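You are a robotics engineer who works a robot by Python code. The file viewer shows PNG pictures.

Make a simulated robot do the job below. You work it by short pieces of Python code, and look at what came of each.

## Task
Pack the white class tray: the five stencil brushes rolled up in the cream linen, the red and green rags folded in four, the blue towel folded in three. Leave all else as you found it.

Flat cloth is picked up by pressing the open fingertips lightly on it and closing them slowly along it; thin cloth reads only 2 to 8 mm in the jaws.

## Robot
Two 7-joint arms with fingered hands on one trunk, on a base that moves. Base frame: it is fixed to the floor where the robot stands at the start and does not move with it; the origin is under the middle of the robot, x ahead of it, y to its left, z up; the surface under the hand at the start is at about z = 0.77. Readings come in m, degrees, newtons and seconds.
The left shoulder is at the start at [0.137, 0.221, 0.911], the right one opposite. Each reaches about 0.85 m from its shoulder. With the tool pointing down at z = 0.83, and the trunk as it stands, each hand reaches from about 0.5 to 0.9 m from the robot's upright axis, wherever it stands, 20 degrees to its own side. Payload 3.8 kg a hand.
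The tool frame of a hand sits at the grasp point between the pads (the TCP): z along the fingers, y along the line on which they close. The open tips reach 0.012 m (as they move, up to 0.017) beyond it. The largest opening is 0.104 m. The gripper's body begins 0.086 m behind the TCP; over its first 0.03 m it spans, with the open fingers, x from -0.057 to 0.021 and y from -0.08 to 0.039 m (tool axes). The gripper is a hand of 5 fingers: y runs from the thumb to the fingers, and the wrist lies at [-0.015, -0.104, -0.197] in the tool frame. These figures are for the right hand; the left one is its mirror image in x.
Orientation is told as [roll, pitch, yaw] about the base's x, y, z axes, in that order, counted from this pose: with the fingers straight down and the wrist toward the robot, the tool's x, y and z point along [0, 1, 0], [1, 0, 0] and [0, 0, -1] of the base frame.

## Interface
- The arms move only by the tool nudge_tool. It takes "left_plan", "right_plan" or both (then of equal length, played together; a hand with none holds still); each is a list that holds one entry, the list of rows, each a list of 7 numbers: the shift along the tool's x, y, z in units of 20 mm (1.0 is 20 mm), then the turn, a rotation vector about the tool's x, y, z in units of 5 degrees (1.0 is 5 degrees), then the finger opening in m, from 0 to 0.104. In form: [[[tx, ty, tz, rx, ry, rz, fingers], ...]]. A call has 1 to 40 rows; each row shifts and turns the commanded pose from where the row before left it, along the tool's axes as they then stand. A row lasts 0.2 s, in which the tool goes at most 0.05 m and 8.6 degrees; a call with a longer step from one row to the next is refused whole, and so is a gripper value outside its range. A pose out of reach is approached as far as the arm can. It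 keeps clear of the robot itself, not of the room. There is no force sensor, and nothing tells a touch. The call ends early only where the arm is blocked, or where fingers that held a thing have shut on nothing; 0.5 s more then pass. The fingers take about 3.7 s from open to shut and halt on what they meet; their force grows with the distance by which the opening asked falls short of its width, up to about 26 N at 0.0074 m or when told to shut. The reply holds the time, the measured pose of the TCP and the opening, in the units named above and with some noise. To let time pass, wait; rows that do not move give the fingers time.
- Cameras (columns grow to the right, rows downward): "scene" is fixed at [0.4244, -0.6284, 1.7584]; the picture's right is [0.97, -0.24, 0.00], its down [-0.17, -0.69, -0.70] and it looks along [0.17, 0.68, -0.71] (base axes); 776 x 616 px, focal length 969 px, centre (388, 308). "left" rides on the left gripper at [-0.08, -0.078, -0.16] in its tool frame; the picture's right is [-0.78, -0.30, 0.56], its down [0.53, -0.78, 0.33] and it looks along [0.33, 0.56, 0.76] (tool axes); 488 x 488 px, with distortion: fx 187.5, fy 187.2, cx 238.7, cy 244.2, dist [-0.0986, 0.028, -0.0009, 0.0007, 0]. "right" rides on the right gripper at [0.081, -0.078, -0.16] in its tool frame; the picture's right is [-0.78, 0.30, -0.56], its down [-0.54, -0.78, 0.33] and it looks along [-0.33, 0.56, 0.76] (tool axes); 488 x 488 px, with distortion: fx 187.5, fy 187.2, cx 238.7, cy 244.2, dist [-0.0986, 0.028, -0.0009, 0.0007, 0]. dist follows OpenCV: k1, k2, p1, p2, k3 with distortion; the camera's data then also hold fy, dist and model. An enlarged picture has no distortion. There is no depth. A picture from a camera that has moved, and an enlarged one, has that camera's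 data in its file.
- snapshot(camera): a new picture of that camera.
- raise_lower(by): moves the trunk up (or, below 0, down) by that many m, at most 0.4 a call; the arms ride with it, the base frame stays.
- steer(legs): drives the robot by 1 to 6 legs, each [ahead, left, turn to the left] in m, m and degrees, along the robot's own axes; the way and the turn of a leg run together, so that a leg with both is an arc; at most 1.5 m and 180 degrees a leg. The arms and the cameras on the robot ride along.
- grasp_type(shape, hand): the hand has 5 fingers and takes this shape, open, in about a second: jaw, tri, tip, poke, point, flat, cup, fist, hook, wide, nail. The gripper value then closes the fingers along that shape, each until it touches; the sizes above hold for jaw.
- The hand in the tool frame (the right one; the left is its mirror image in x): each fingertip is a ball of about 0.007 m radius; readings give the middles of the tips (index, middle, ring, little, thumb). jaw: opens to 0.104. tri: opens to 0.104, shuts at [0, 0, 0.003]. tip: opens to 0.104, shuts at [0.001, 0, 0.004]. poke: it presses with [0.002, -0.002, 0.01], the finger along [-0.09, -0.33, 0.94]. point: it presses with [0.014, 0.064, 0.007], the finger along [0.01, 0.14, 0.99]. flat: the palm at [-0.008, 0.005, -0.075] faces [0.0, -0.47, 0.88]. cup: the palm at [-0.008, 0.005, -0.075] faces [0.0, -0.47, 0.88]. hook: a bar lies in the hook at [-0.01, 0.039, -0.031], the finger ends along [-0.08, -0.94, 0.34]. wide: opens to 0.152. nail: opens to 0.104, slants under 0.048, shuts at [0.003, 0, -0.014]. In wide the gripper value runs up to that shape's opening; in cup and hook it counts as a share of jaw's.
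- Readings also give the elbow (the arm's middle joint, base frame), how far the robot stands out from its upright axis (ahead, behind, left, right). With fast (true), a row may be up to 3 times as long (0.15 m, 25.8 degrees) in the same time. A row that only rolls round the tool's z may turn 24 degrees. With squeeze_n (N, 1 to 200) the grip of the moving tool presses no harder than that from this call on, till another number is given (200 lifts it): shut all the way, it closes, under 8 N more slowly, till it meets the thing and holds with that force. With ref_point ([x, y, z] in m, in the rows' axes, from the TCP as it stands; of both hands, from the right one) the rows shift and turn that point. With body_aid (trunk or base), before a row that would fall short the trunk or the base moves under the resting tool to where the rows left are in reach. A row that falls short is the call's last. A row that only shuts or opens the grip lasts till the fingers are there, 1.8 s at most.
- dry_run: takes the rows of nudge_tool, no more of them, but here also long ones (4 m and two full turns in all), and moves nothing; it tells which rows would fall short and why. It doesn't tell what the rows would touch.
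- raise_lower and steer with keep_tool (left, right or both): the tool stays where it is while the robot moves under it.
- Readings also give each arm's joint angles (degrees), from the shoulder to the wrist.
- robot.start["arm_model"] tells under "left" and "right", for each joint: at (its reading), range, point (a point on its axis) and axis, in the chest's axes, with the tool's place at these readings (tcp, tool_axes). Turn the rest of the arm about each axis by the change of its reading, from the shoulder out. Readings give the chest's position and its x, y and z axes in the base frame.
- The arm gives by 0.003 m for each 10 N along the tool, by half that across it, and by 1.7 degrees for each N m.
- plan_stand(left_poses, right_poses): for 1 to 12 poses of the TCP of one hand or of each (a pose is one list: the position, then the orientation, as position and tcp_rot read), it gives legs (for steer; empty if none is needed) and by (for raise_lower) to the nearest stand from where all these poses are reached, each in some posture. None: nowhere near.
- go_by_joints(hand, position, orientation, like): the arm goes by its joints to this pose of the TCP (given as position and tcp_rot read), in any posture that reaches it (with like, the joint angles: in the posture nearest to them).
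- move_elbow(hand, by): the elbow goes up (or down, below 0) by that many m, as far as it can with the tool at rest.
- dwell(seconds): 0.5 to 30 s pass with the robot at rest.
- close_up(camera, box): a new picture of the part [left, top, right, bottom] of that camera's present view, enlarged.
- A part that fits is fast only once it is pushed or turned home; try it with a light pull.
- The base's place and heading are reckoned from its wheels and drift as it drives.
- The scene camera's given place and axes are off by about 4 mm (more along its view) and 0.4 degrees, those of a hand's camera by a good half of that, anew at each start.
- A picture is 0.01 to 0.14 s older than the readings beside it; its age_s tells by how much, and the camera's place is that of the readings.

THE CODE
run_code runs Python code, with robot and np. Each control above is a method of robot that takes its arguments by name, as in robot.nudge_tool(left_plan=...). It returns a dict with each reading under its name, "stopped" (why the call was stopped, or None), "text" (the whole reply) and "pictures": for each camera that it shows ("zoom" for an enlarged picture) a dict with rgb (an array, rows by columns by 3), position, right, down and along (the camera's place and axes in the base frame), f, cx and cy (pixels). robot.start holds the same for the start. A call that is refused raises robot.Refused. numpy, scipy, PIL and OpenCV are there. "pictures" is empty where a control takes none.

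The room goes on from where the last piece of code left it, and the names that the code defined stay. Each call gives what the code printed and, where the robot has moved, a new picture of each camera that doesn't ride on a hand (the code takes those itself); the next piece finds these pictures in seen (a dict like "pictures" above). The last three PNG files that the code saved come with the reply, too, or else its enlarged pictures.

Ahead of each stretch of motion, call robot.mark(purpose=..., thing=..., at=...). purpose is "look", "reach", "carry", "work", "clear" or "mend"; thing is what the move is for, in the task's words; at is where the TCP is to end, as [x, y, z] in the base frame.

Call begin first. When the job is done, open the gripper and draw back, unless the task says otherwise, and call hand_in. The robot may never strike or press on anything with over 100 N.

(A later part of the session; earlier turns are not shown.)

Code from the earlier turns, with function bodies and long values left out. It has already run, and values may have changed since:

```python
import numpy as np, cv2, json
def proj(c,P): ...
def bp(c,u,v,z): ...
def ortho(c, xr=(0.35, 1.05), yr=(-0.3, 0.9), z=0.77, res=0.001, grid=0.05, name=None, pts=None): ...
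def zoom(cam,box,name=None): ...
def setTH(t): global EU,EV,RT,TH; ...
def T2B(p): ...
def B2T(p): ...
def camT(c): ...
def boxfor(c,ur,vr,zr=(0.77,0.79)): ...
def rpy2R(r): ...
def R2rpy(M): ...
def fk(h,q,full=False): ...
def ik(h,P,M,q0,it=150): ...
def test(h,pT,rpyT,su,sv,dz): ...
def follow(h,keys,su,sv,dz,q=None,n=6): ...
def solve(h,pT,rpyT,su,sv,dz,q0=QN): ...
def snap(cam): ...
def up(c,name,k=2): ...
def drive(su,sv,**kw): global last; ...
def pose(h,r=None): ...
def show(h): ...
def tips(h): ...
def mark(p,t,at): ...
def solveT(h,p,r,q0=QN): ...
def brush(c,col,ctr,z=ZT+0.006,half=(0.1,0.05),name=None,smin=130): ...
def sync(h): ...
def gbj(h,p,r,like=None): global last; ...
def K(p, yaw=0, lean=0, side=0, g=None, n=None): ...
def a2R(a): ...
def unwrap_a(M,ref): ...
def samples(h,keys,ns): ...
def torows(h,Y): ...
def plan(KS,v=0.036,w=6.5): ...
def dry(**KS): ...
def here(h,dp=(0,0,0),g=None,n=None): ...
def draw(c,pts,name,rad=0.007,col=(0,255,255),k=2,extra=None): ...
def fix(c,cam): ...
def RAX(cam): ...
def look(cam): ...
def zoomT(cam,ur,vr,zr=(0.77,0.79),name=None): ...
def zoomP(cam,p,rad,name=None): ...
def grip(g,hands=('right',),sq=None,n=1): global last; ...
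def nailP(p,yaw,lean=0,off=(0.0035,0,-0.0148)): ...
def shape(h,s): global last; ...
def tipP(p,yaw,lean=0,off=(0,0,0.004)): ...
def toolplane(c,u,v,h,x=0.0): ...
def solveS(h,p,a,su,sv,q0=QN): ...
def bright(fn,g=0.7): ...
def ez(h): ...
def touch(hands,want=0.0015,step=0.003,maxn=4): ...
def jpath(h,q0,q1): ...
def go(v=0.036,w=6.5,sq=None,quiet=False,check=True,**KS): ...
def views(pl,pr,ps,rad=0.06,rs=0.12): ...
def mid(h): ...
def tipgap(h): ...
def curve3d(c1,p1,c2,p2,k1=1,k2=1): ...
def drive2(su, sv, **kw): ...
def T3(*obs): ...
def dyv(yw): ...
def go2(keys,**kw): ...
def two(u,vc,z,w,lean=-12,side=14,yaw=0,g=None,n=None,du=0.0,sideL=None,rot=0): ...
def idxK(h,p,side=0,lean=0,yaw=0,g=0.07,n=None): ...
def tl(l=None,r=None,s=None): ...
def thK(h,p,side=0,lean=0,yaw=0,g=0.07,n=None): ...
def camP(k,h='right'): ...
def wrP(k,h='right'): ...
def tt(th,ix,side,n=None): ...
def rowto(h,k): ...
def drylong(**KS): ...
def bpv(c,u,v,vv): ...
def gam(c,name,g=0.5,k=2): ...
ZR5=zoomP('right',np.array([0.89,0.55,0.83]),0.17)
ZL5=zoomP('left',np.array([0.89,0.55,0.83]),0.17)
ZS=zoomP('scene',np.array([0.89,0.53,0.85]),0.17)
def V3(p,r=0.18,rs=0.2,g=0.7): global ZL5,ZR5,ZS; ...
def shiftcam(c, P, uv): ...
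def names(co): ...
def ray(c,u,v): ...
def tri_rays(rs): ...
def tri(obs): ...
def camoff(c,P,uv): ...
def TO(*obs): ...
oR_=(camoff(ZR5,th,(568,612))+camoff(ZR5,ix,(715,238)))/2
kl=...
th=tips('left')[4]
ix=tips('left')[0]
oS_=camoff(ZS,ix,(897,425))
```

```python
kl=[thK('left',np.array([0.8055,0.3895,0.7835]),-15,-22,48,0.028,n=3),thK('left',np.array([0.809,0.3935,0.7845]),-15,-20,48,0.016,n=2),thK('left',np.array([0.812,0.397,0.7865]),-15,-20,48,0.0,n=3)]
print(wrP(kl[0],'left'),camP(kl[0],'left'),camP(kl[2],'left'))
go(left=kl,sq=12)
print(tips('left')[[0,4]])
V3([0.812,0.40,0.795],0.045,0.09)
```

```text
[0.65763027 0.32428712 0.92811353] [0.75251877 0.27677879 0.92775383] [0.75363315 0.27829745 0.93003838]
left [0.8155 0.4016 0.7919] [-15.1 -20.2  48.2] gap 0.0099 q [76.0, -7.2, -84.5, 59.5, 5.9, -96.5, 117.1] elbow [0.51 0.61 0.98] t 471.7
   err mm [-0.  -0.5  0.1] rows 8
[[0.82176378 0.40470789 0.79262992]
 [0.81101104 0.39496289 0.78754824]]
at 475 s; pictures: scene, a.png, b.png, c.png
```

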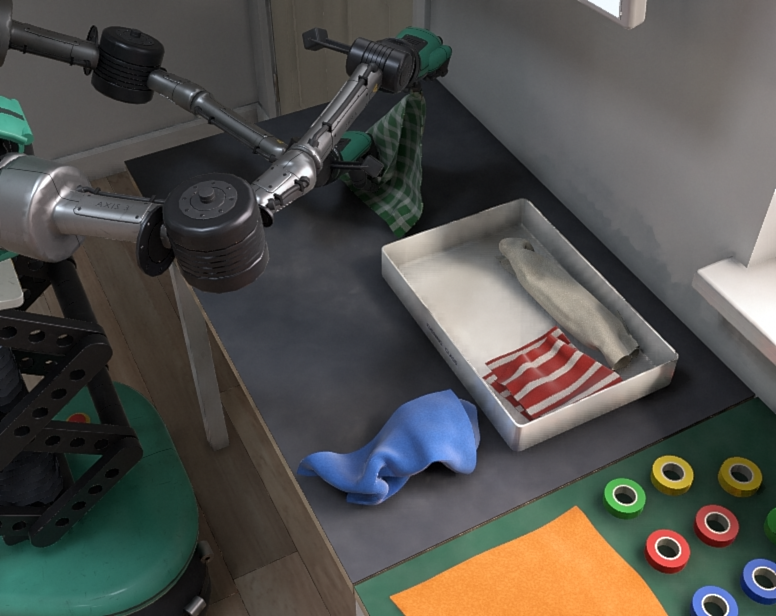

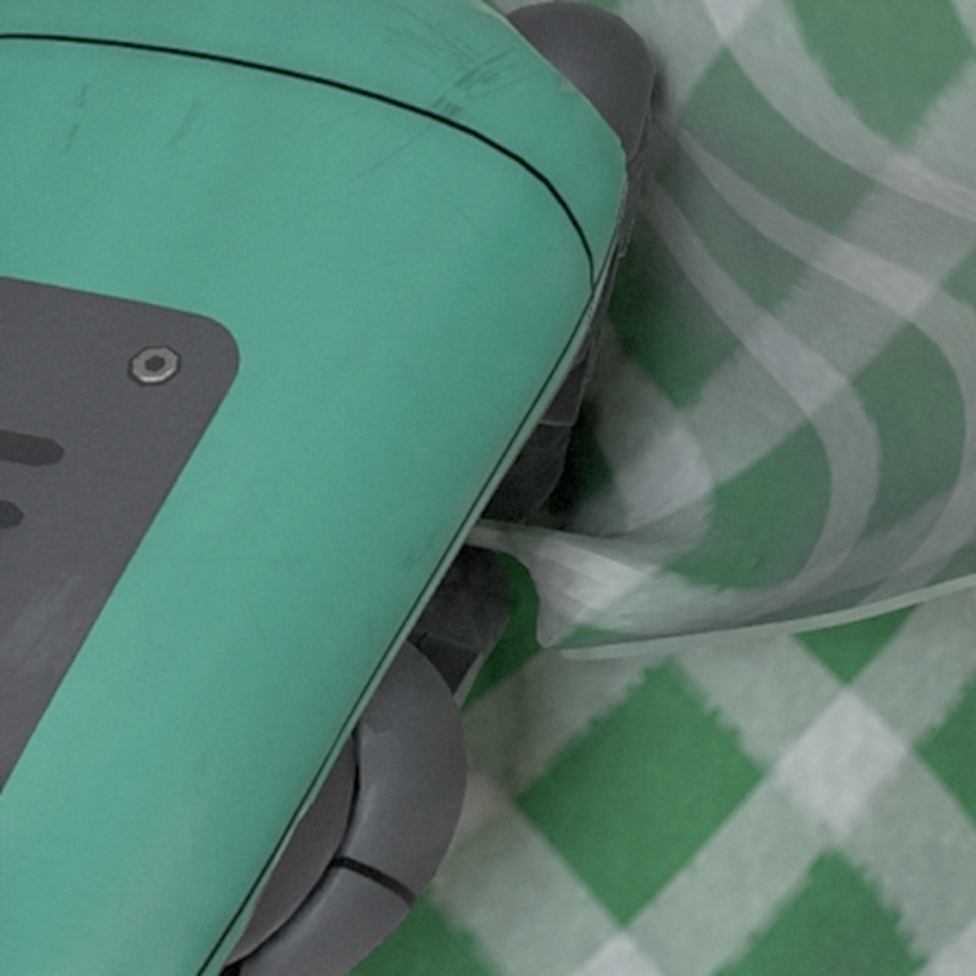

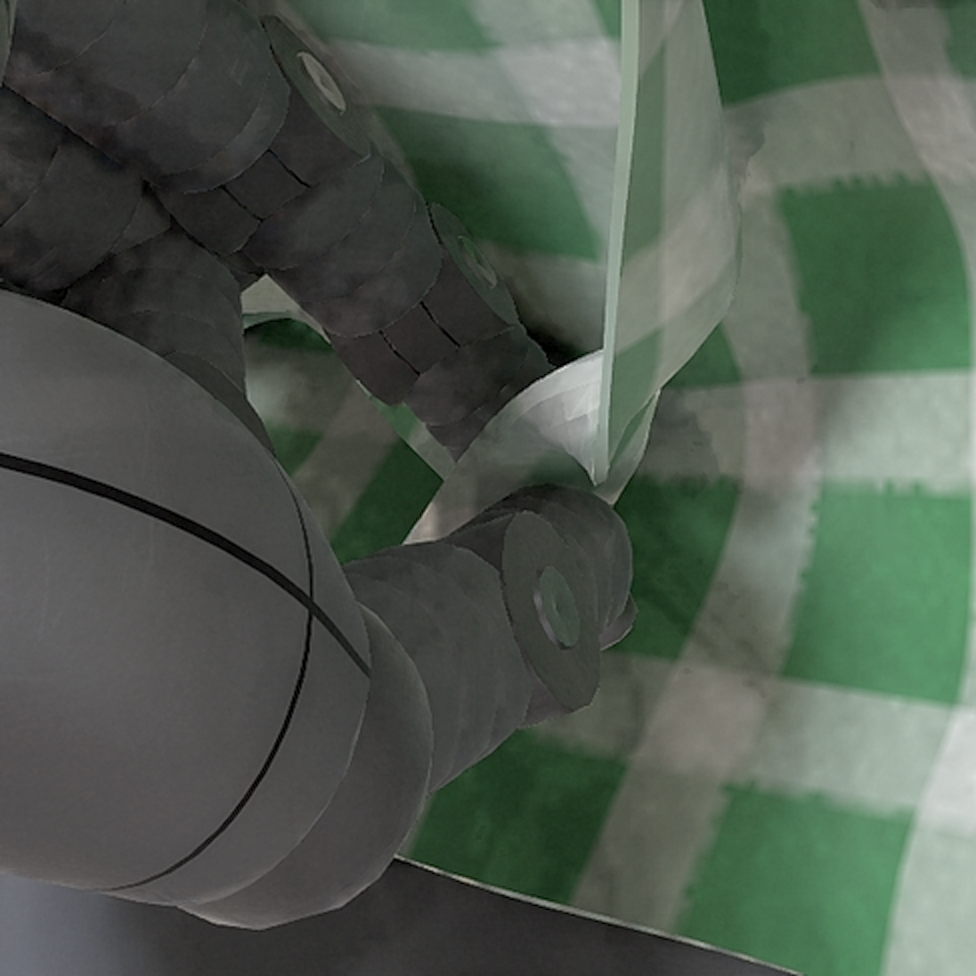

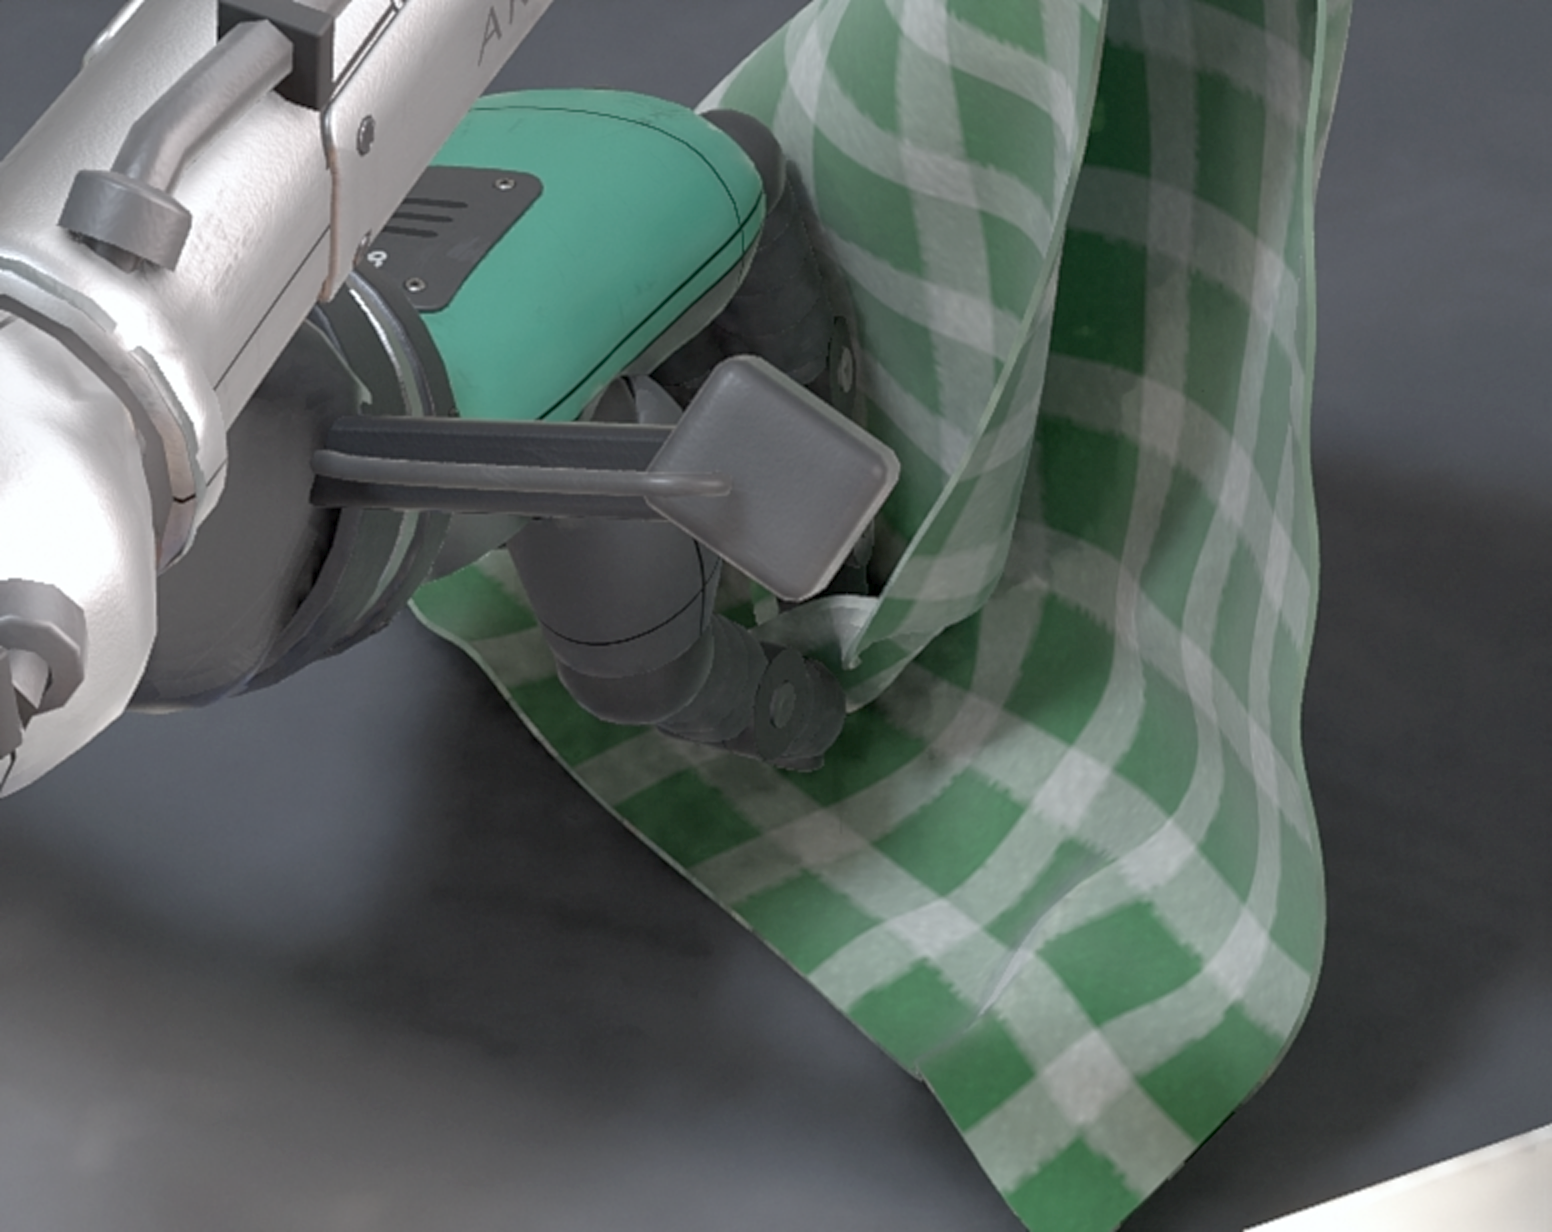

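```python
mark('carry','green rag',[0.80,0.55,1.07])
kl=[K([0.812,0.412,0.81],yaw=45,lean=-20,side=-15,g=0,n=2),K([0.803,0.475,0.865],yaw=28,lean=-20,side=-15,g=0,n=4),K([0.80,0.535,0.965],yaw=10,lean=-18,side=-13,g=0,n=4),K([0.80,0.555,1.07],yaw=0,lean=-15,side=-12,g=0,n=4)]
kr=[K([0.842,0.341,0.997],yaw=33,lean=-22,side=8,g=0,n=2),K([0.83,0.338,1.015],yaw=23,lean=-20,side=9,g=0,n=4),K([0.81,0.34,1.04],yaw=10,lean=-17,side=11,g=0,n=4),K([0.795,0.345,1.07],yaw=0,lean=-15,side=12,g=0,n=4)]
go(left=kl,right=kr,sq=12)
V3([0.80,0.45,0.95],0.2,0.22)
```

```text
left [0.7997 0.5551 1.0699] [-11.9 -14.9  -0.2] gap 0.0092 q [99.6, 43.7, -66.0, 104.1, 55.7, -75.1, 60.7] elbow [0.48 0.86 1.1 ] t 479.3
   err mm [-0.3  0.1 -0.1] rows 14
right [0.7954 0.346  1.0696] [ 12.  -14.9   0. ] gap 0.0 q [123.8, 49.1, -94.9, 105.3, 67.3, -61.0, 67.2] elbow [0.44 0.04 1.18] t 479.3
   err mm [ 0.4  1.  -0.4] rows 14
at 483 s; pictures: scene, a.png, b.png, c.png
```

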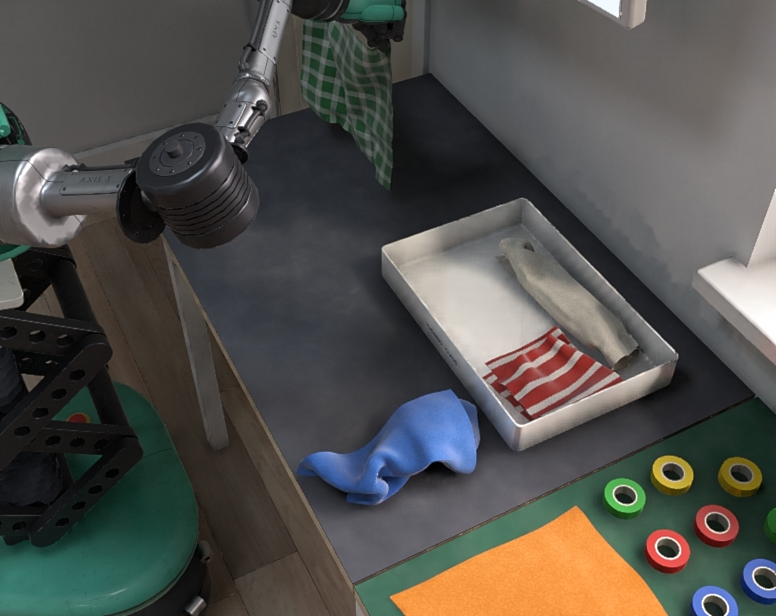

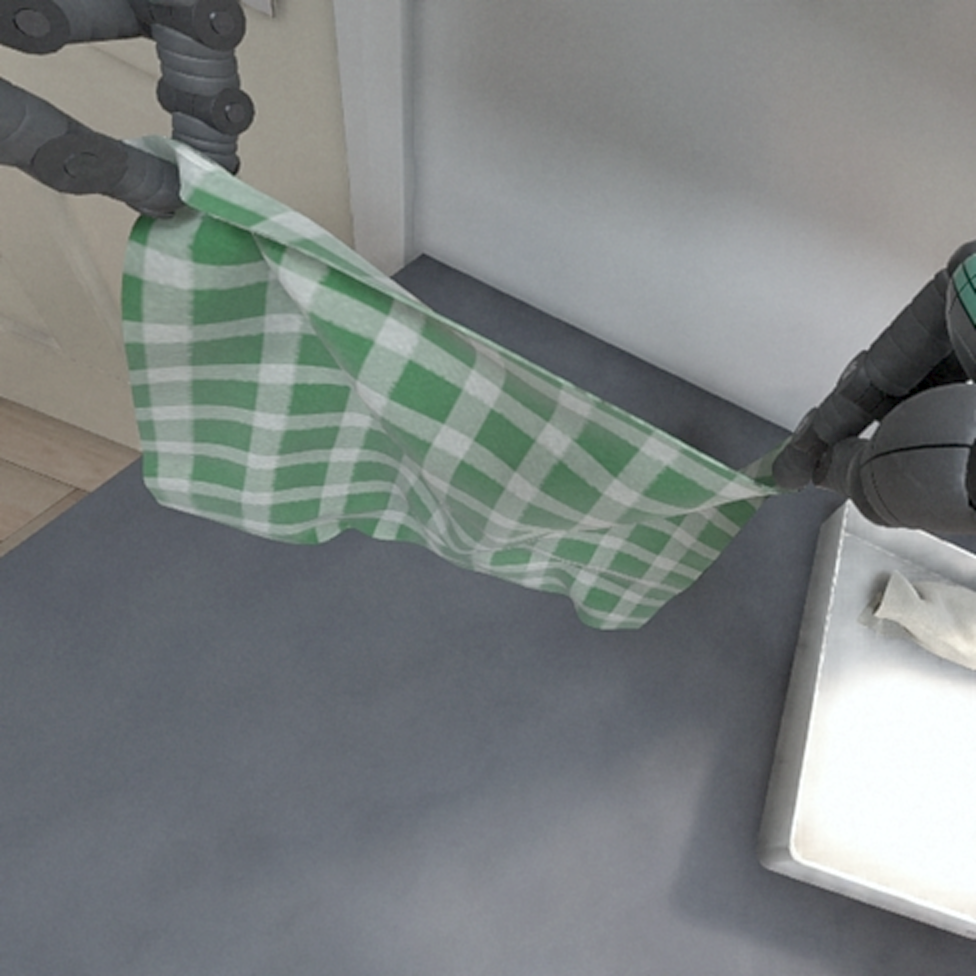

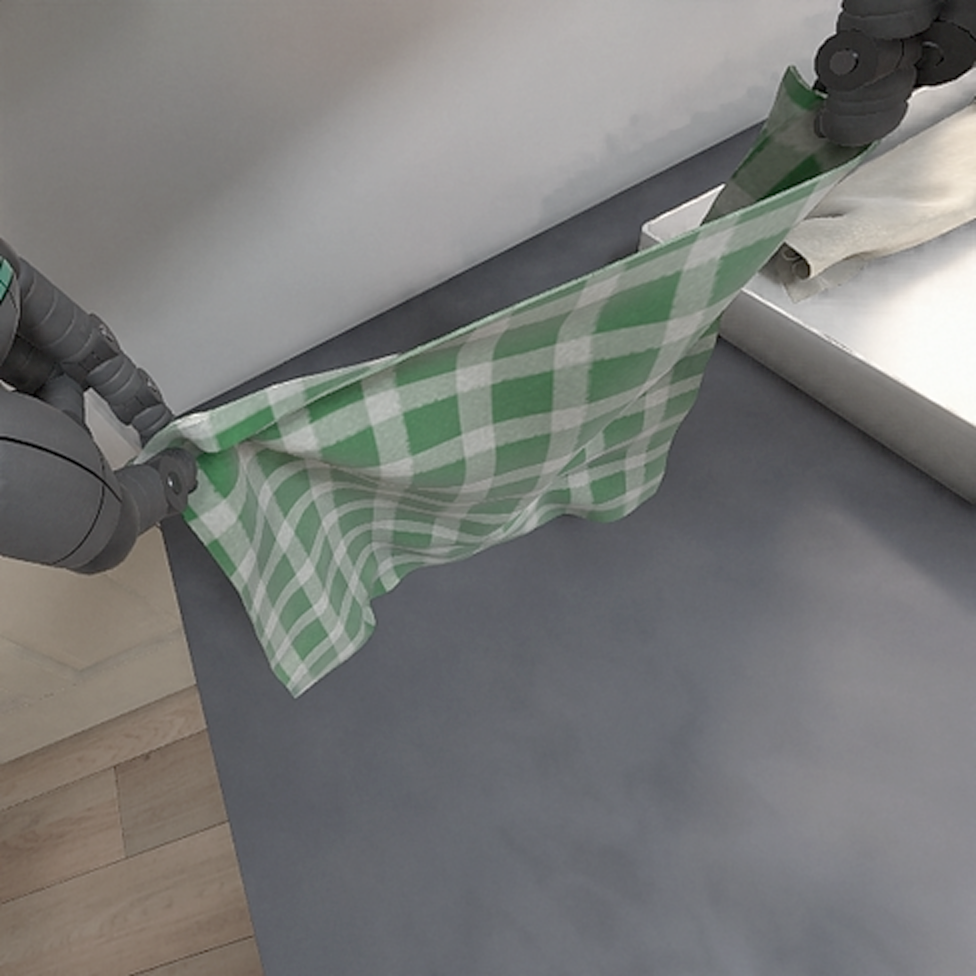

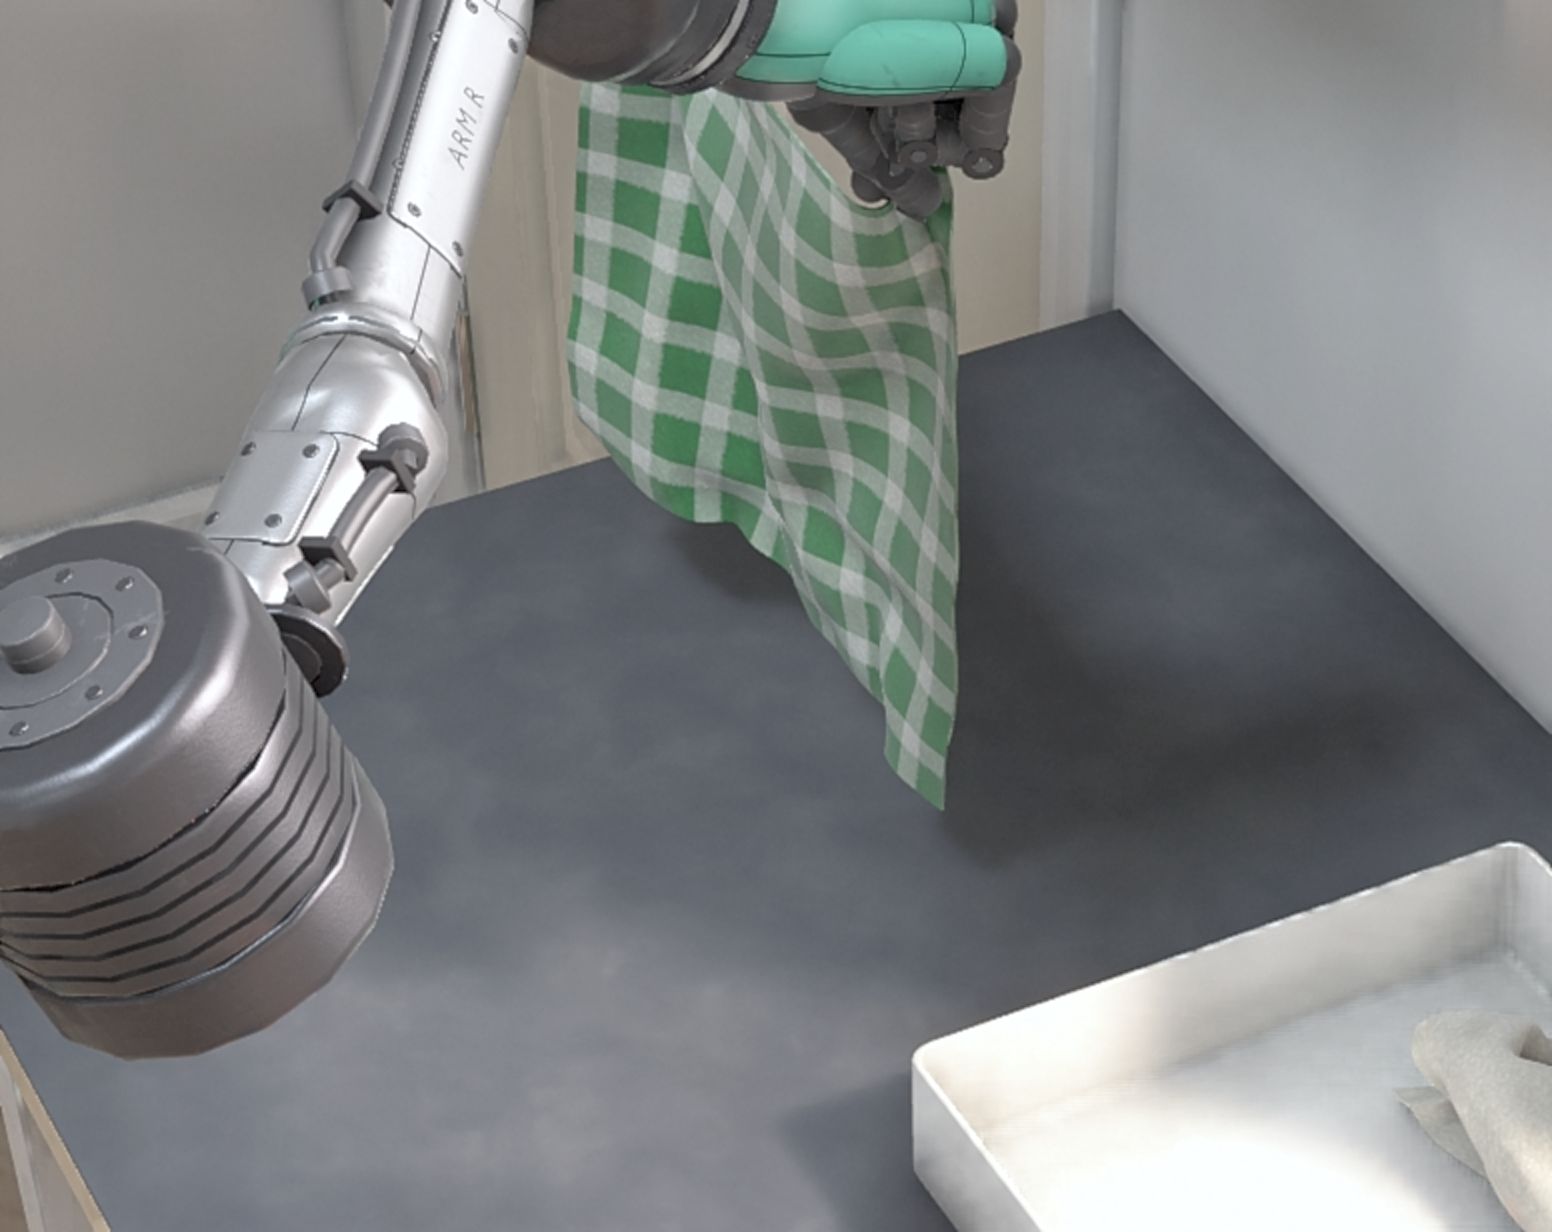

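```python
print('F',T3((ZS,944,810,2),(ZR5,640,628,2)),T3((ZS,944,810,2),(ZL5,660,492,2)))
print('E',T3((ZS,580,420,2),(ZR5,158,503,2)),T3((ZS,580,420,2),(ZL5,295,697,2)))
Za=zoomP('left',np.array([0.80,0.36,1.06]),0.05); gam(Za,'a.png',0.7,2)
Zb=zoomP('right',np.array([0.80,0.54,1.06]),0.05); gam(Zb,'b.png',0.7,2)
Zc=zoomP('right',np.array([0.80,0.35,1.06]),0.04); gam(Zc,'c.png',0.7,2)
```

```text
F (array([0.8132, 0.346 , 0.8109]), array([0., 0.])) (array([0.8135, 0.3446, 0.8123]), array([0.001, 0.001]))
E (array([0.7752, 0.5909, 0.8466]), array([0.0026, 0.0026])) (array([0.7745, 0.5848, 0.8505]), array([0.0009, 0.0009]))
at 489 s; pictures: a.png, b.png, c.png
```

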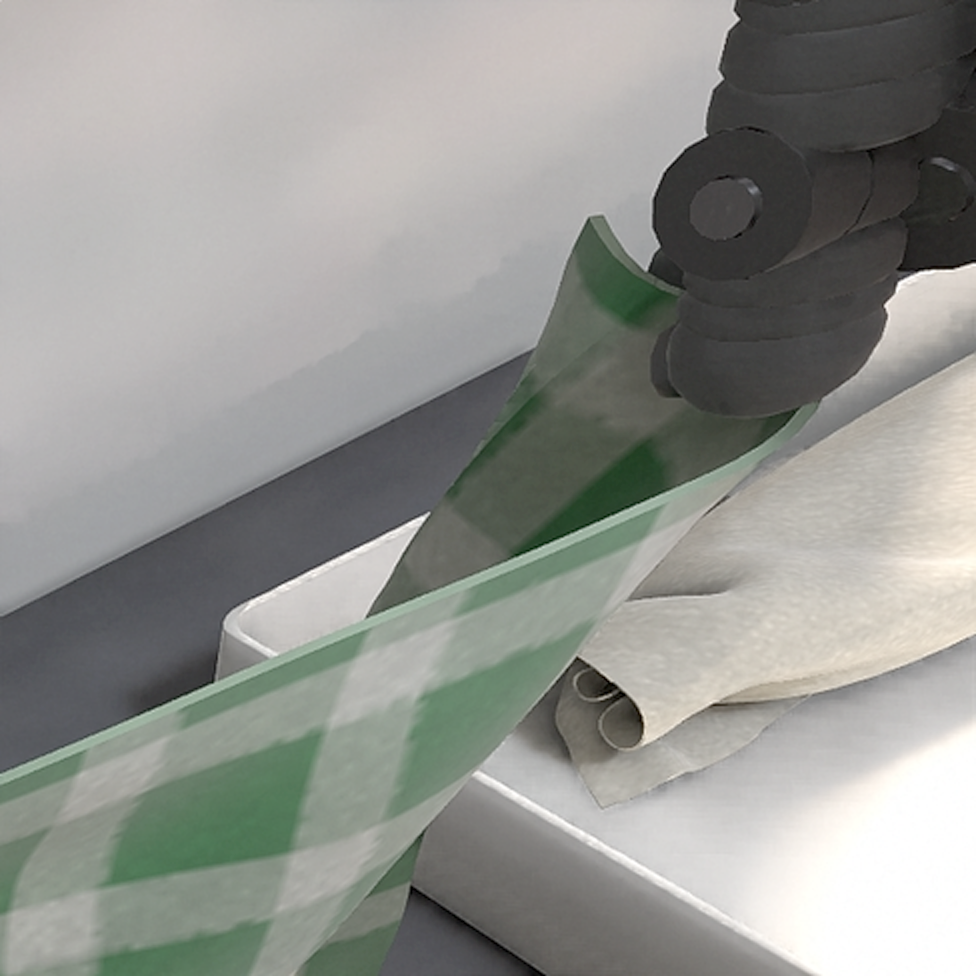

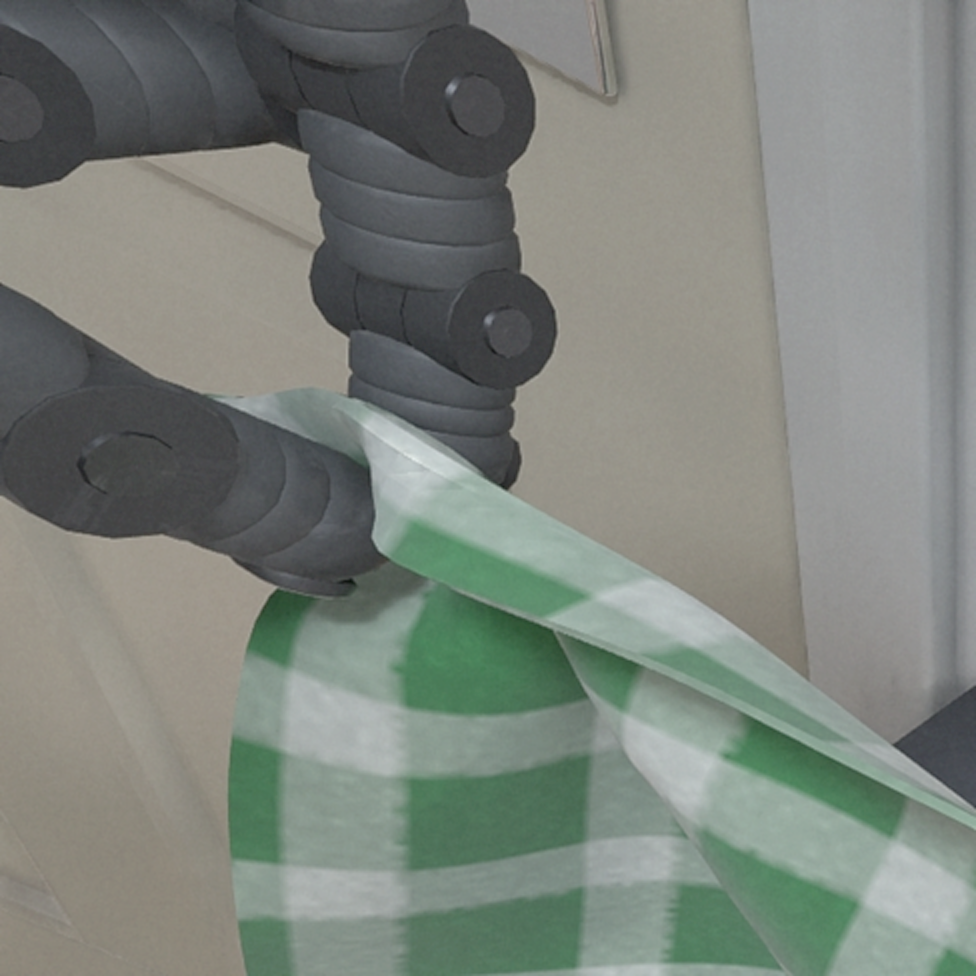

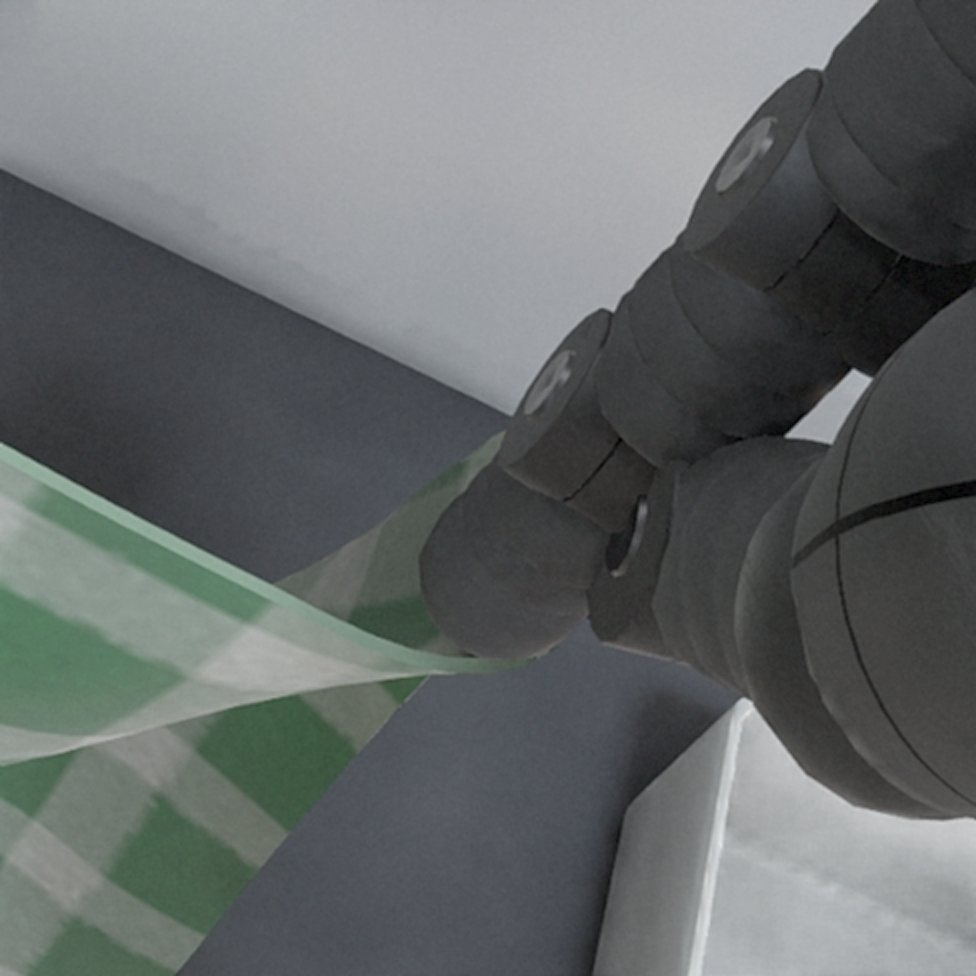

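```python
OL=np.array([0.006,0.002,0.005])
def pairK(c0,rot,s,h,w=0.21,dl=0.035,dsl=0.0,yL=30,yR=0,lean=-14,side=12,g=0,n=None,lat=0.0):
    f=np.array([np.cos(np.radians(rot)),np.sin(np.radians(rot)),0]); l=np.array([-f[1],f[0],0])
    c=np.array([c0[0],c0[1],0.77+h])+s*f+lat*l
    return (K(c+l*w/2+OL+dsl*f-np.array([0,0,dl]),yaw=yL,lean=lean,side=-side,g=g,n=n),K(c-l*w/2,yaw=yR,lean=lean,side=side,g=g,n=n))
def gop(ps,**kw): return go(left=[p[0] for p in ps],right=[p[1] for p in ps],**kw)
c0=(0.815,0.50)
P=[pairK(c0,45,0.06,0.29,yL=32,yR=5,n=8),pairK(c0,45,0.055,0.275,yL=32,yR=5,n=2),pairK(c0,45,-0.155,0.10,yL=25,yR=0,n=11)]
Pend=[pairK(c0,45,-0.06,0.085,dl=0.02,dsl=-0.028,yL=30,yR=-5),pairK(c0,45,-0.02,0.02,dl=0,dsl=-0.035,yL=35,yR=-5)]
for a,b in P+Pend:
    print(np.round(a['p'],3),np.round(b['p'],3),'camL-camR',np.linalg.norm(camP(a,'left')-camP(b,'right')).round(3),'camL-wrR',np.linalg.norm(camP(a,'left')-wrP(b,'right')).round(3),'wrL-camR',np.linalg.norm(wrP(a,'left')-camP(b,'right')).round(3), solveT('left',a['p'],a['a'],np.array([99.6, 43.7, -66.0, 104.1, 55.7, -75.1, 60.7]))[:3])
drylong(left=[p[0] for p in P+Pend],right=[p[1] for p in P+Pend])
```

```text
[0.789 0.619 1.03 ] [0.932 0.468 1.06 ] camL-camR 0.102 camL-wrR 0.146 wrL-camR 0.196 (array([112.,  46., -86., 109.,  49., -90.,  95.]), 0, 25)
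[0.786 0.615 1.015] [0.928 0.465 1.045] camL-camR 0.102 camL-wrR 0.146 wrL-camR 0.196 (array([110.,  46., -86., 110.,  47., -90.,  96.]), 0, 25)
[0.637 0.467 0.84 ] [0.78  0.316 0.87 ] camL-camR 0.117 camL-wrR 0.147 wrL-camR 0.205 (array([  78.,   27.,  -89.,  125.,   16., -109.,  114.]), 0, 6)
[0.685 0.514 0.84 ] [0.847 0.383 0.855] camL-camR 0.131 camL-wrR 0.12 wrL-camR 0.21 (array([  75.,   33.,  -83.,  122.,   15., -104.,  109.]), 0, 11)
[0.708 0.537 0.795] [0.875 0.412 0.79 ] camL-camR 0.129 camL-wrR 0.107 wrL-camR 0.209 (array([  53.,   30.,  -66.,  115.,   -3., -101.,   98.]), 0, 14)
every row is in reach
at 492 s; pictures: scene
```

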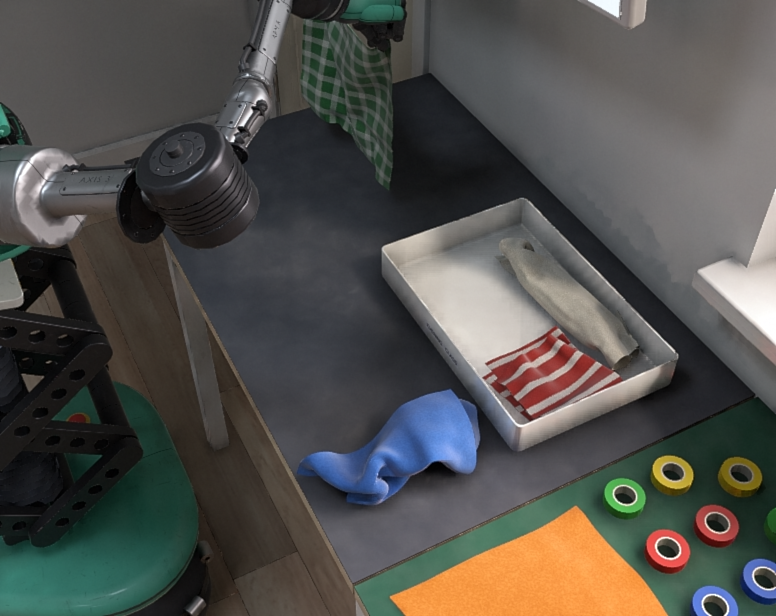

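```python
mark('work','green rag',[0.79,0.32,0.87])
P=[pairK(c0,43,0.06,0.295,yL=27,yR=5,n=9),pairK(c0,43,0.062,0.29,yL=27,yR=5,n=1),pairK(c0,43,-0.16,0.10,yL=16,yR=0,n=12)]
gop(P,sq=12)
V3([0.77,0.45,0.79],0.19,0.22)
```

```text
left [0.6327 0.4696 0.8404] [-11.9 -14.   16. ] gap 0.0092 q [80.3, 32.6, -91.5, 129.9, 16.2, -99.9, 110.5] elbow [0.49 0.81 1.  ] t 497.5
   err mm [ 0.4 -0.1  0.4] rows 22
right [0.7693 0.3146 0.8701] [ 11.7 -14.1   0.3] gap 0.0 q [104.7, 57.8, -105.2, 115.2, 36.8, -47.9, 84.2] elbow [0.42 0.   1.1 ] t 497.5
   err mm [-0.3  0.5  0.1] rows 22
at 501 s; pictures: scene, a.png, b.png, c.png
```

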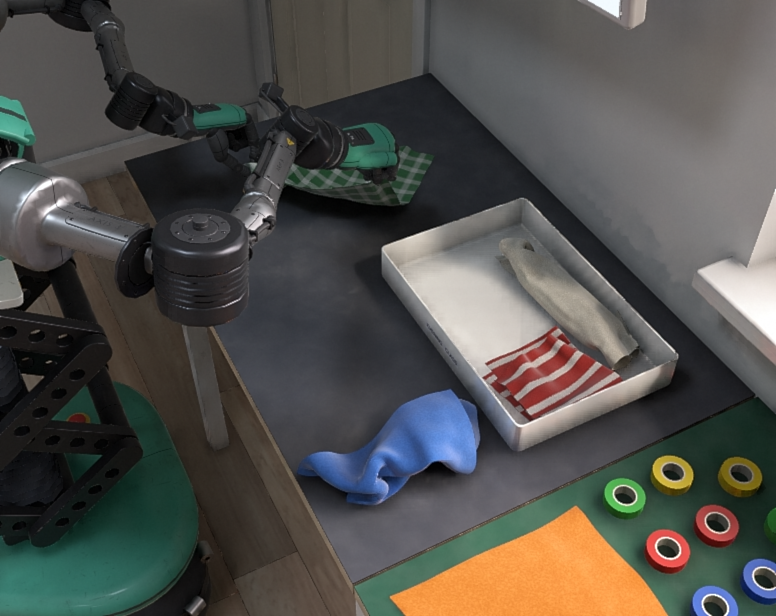

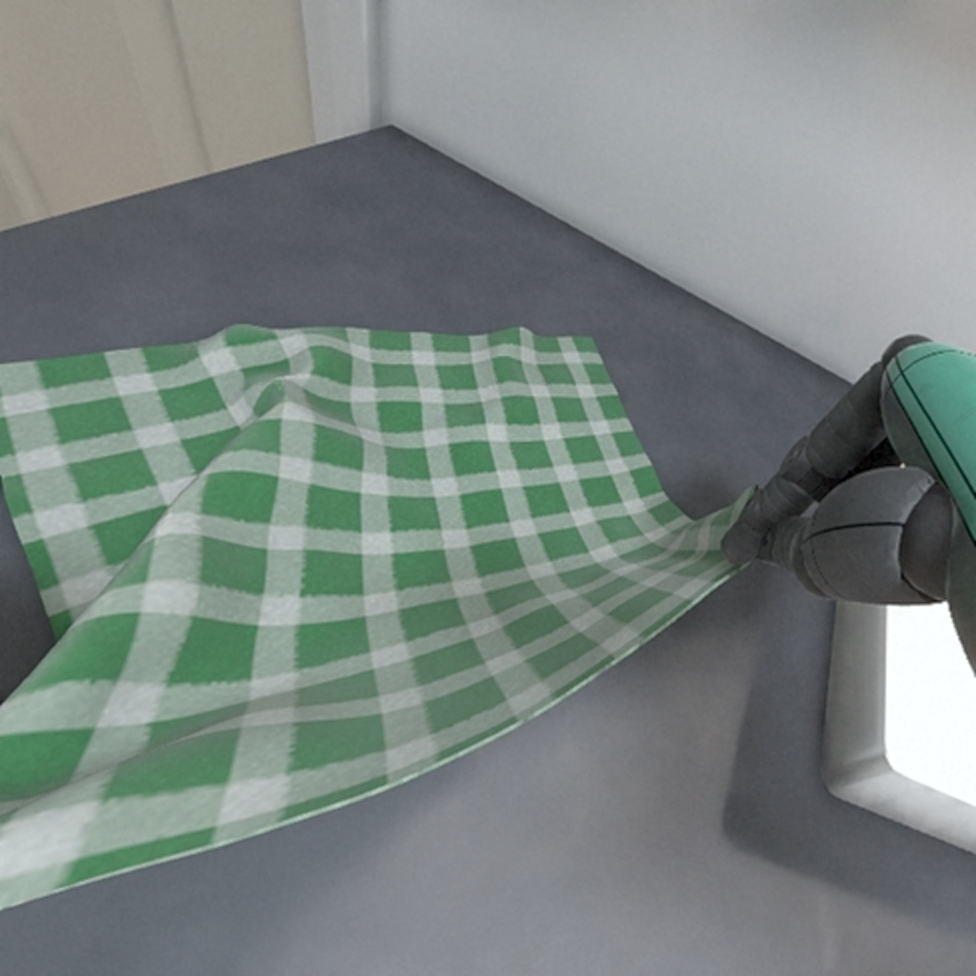

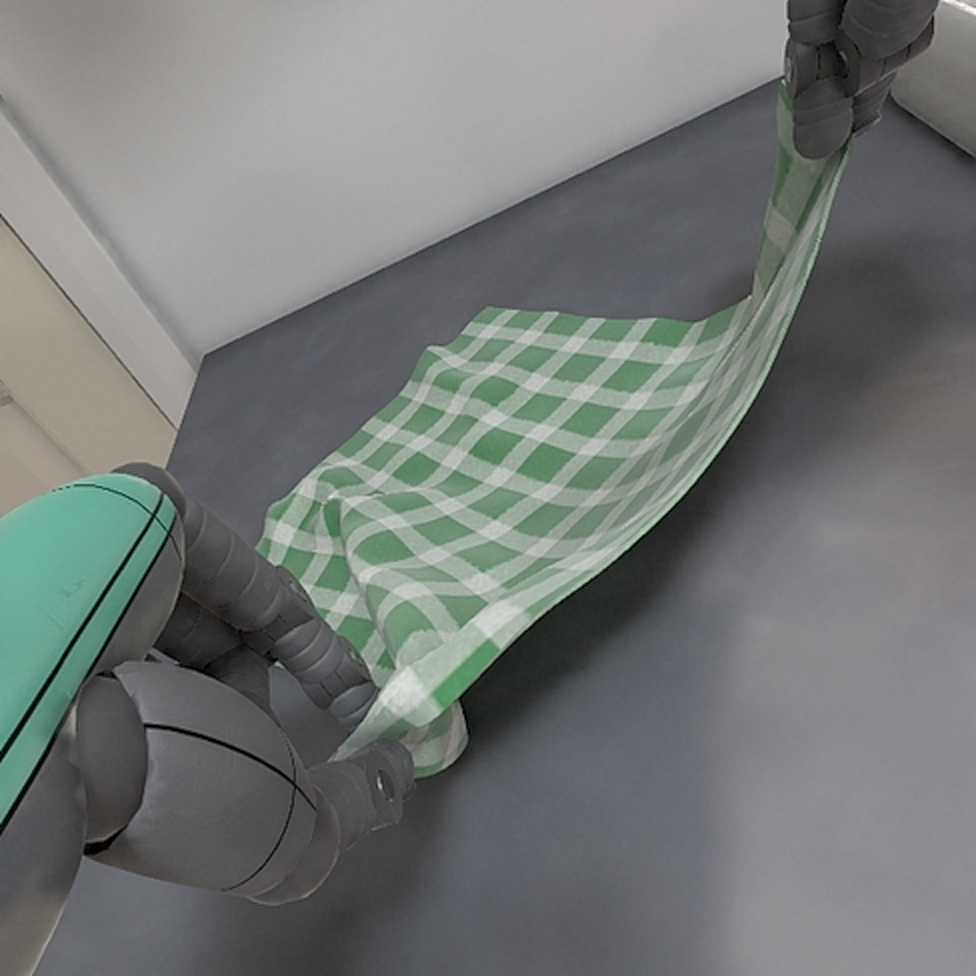

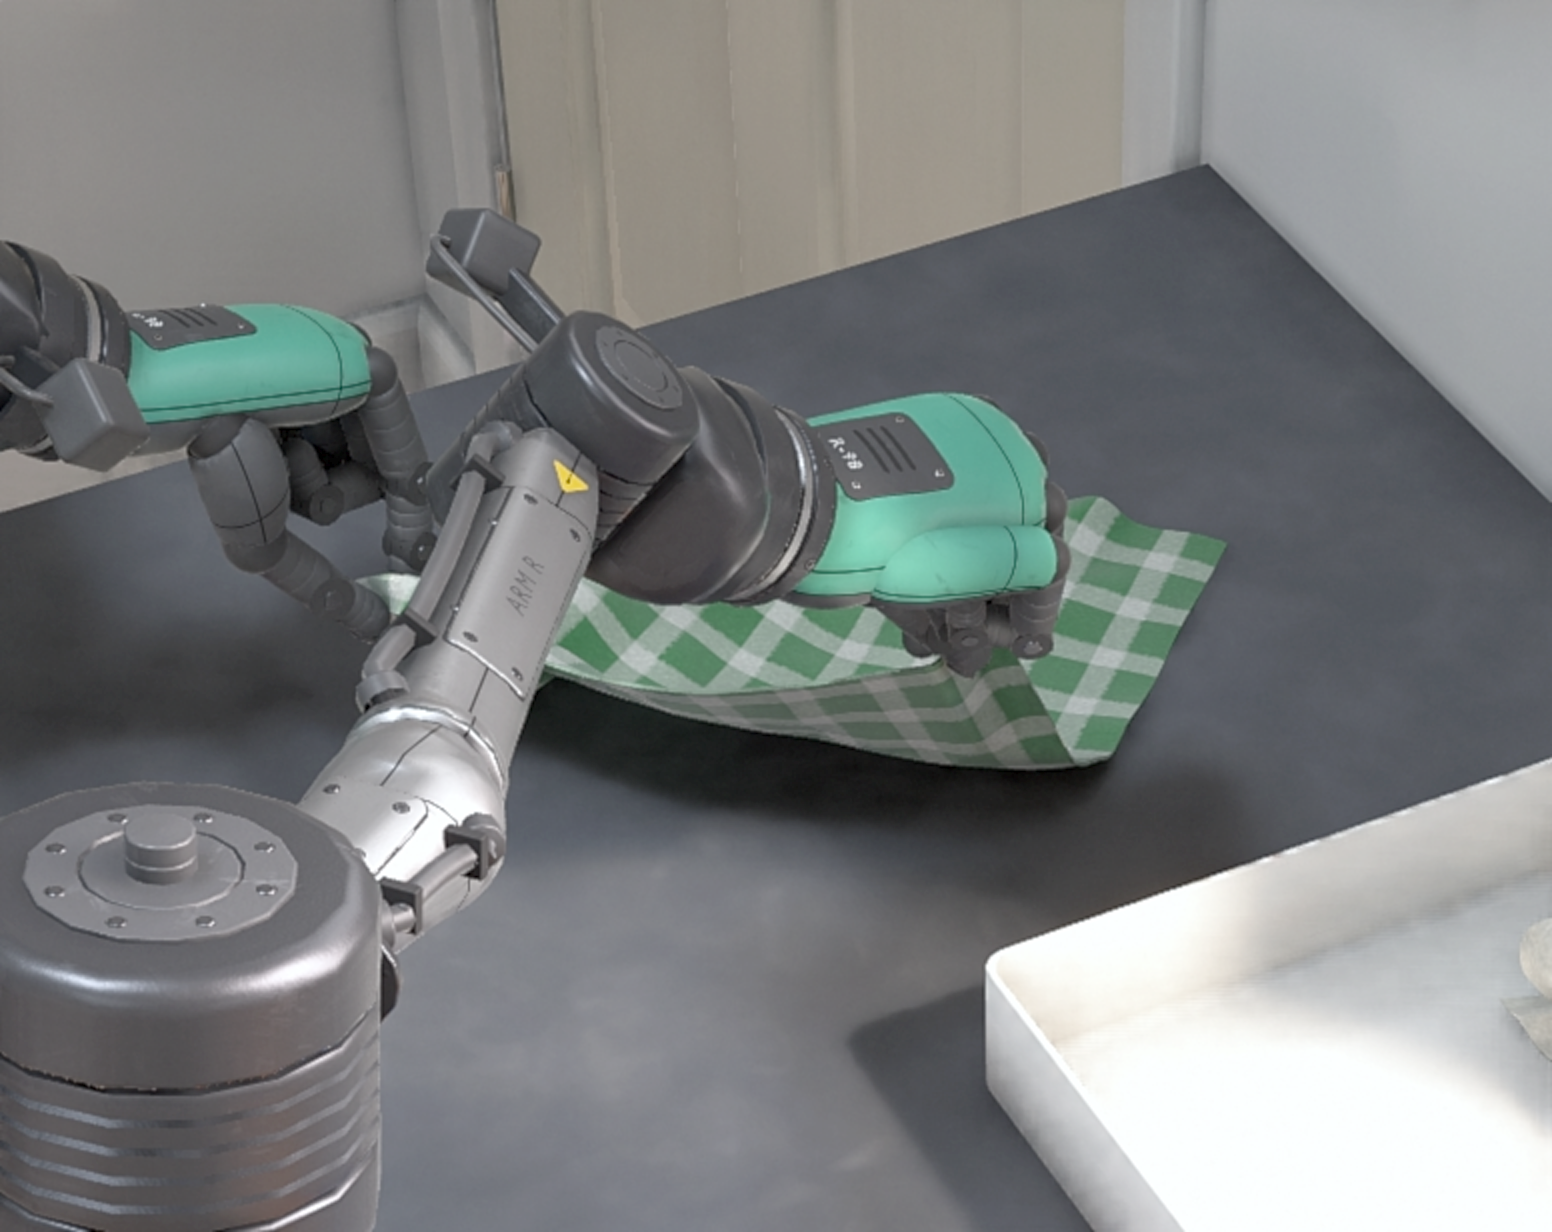

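```python
ZRw=zoomP('right',np.array([0.76,0.50,0.78]),0.24); gam(ZRw,'a.png',0.7,2)
o=ortho(ZRw,(0.58,0.98),(0.27,0.67),z=0.770,res=0.0004,name='b.png')
print('F right',bp(ZR5,592/2,337/2,0.77),'F left',bp(ZL5,488/2,307/2,0.775),'F scene',bp(ZS,1226/2,543/2,0.77))
```

```text
F right [0.93713087 0.43204926 0.77      ] F left [0.95757099 0.4396094  0.775     ] F scene [0.94817393 0.43943693 0.77      ]
at 504 s; pictures: a.png, b.png
```

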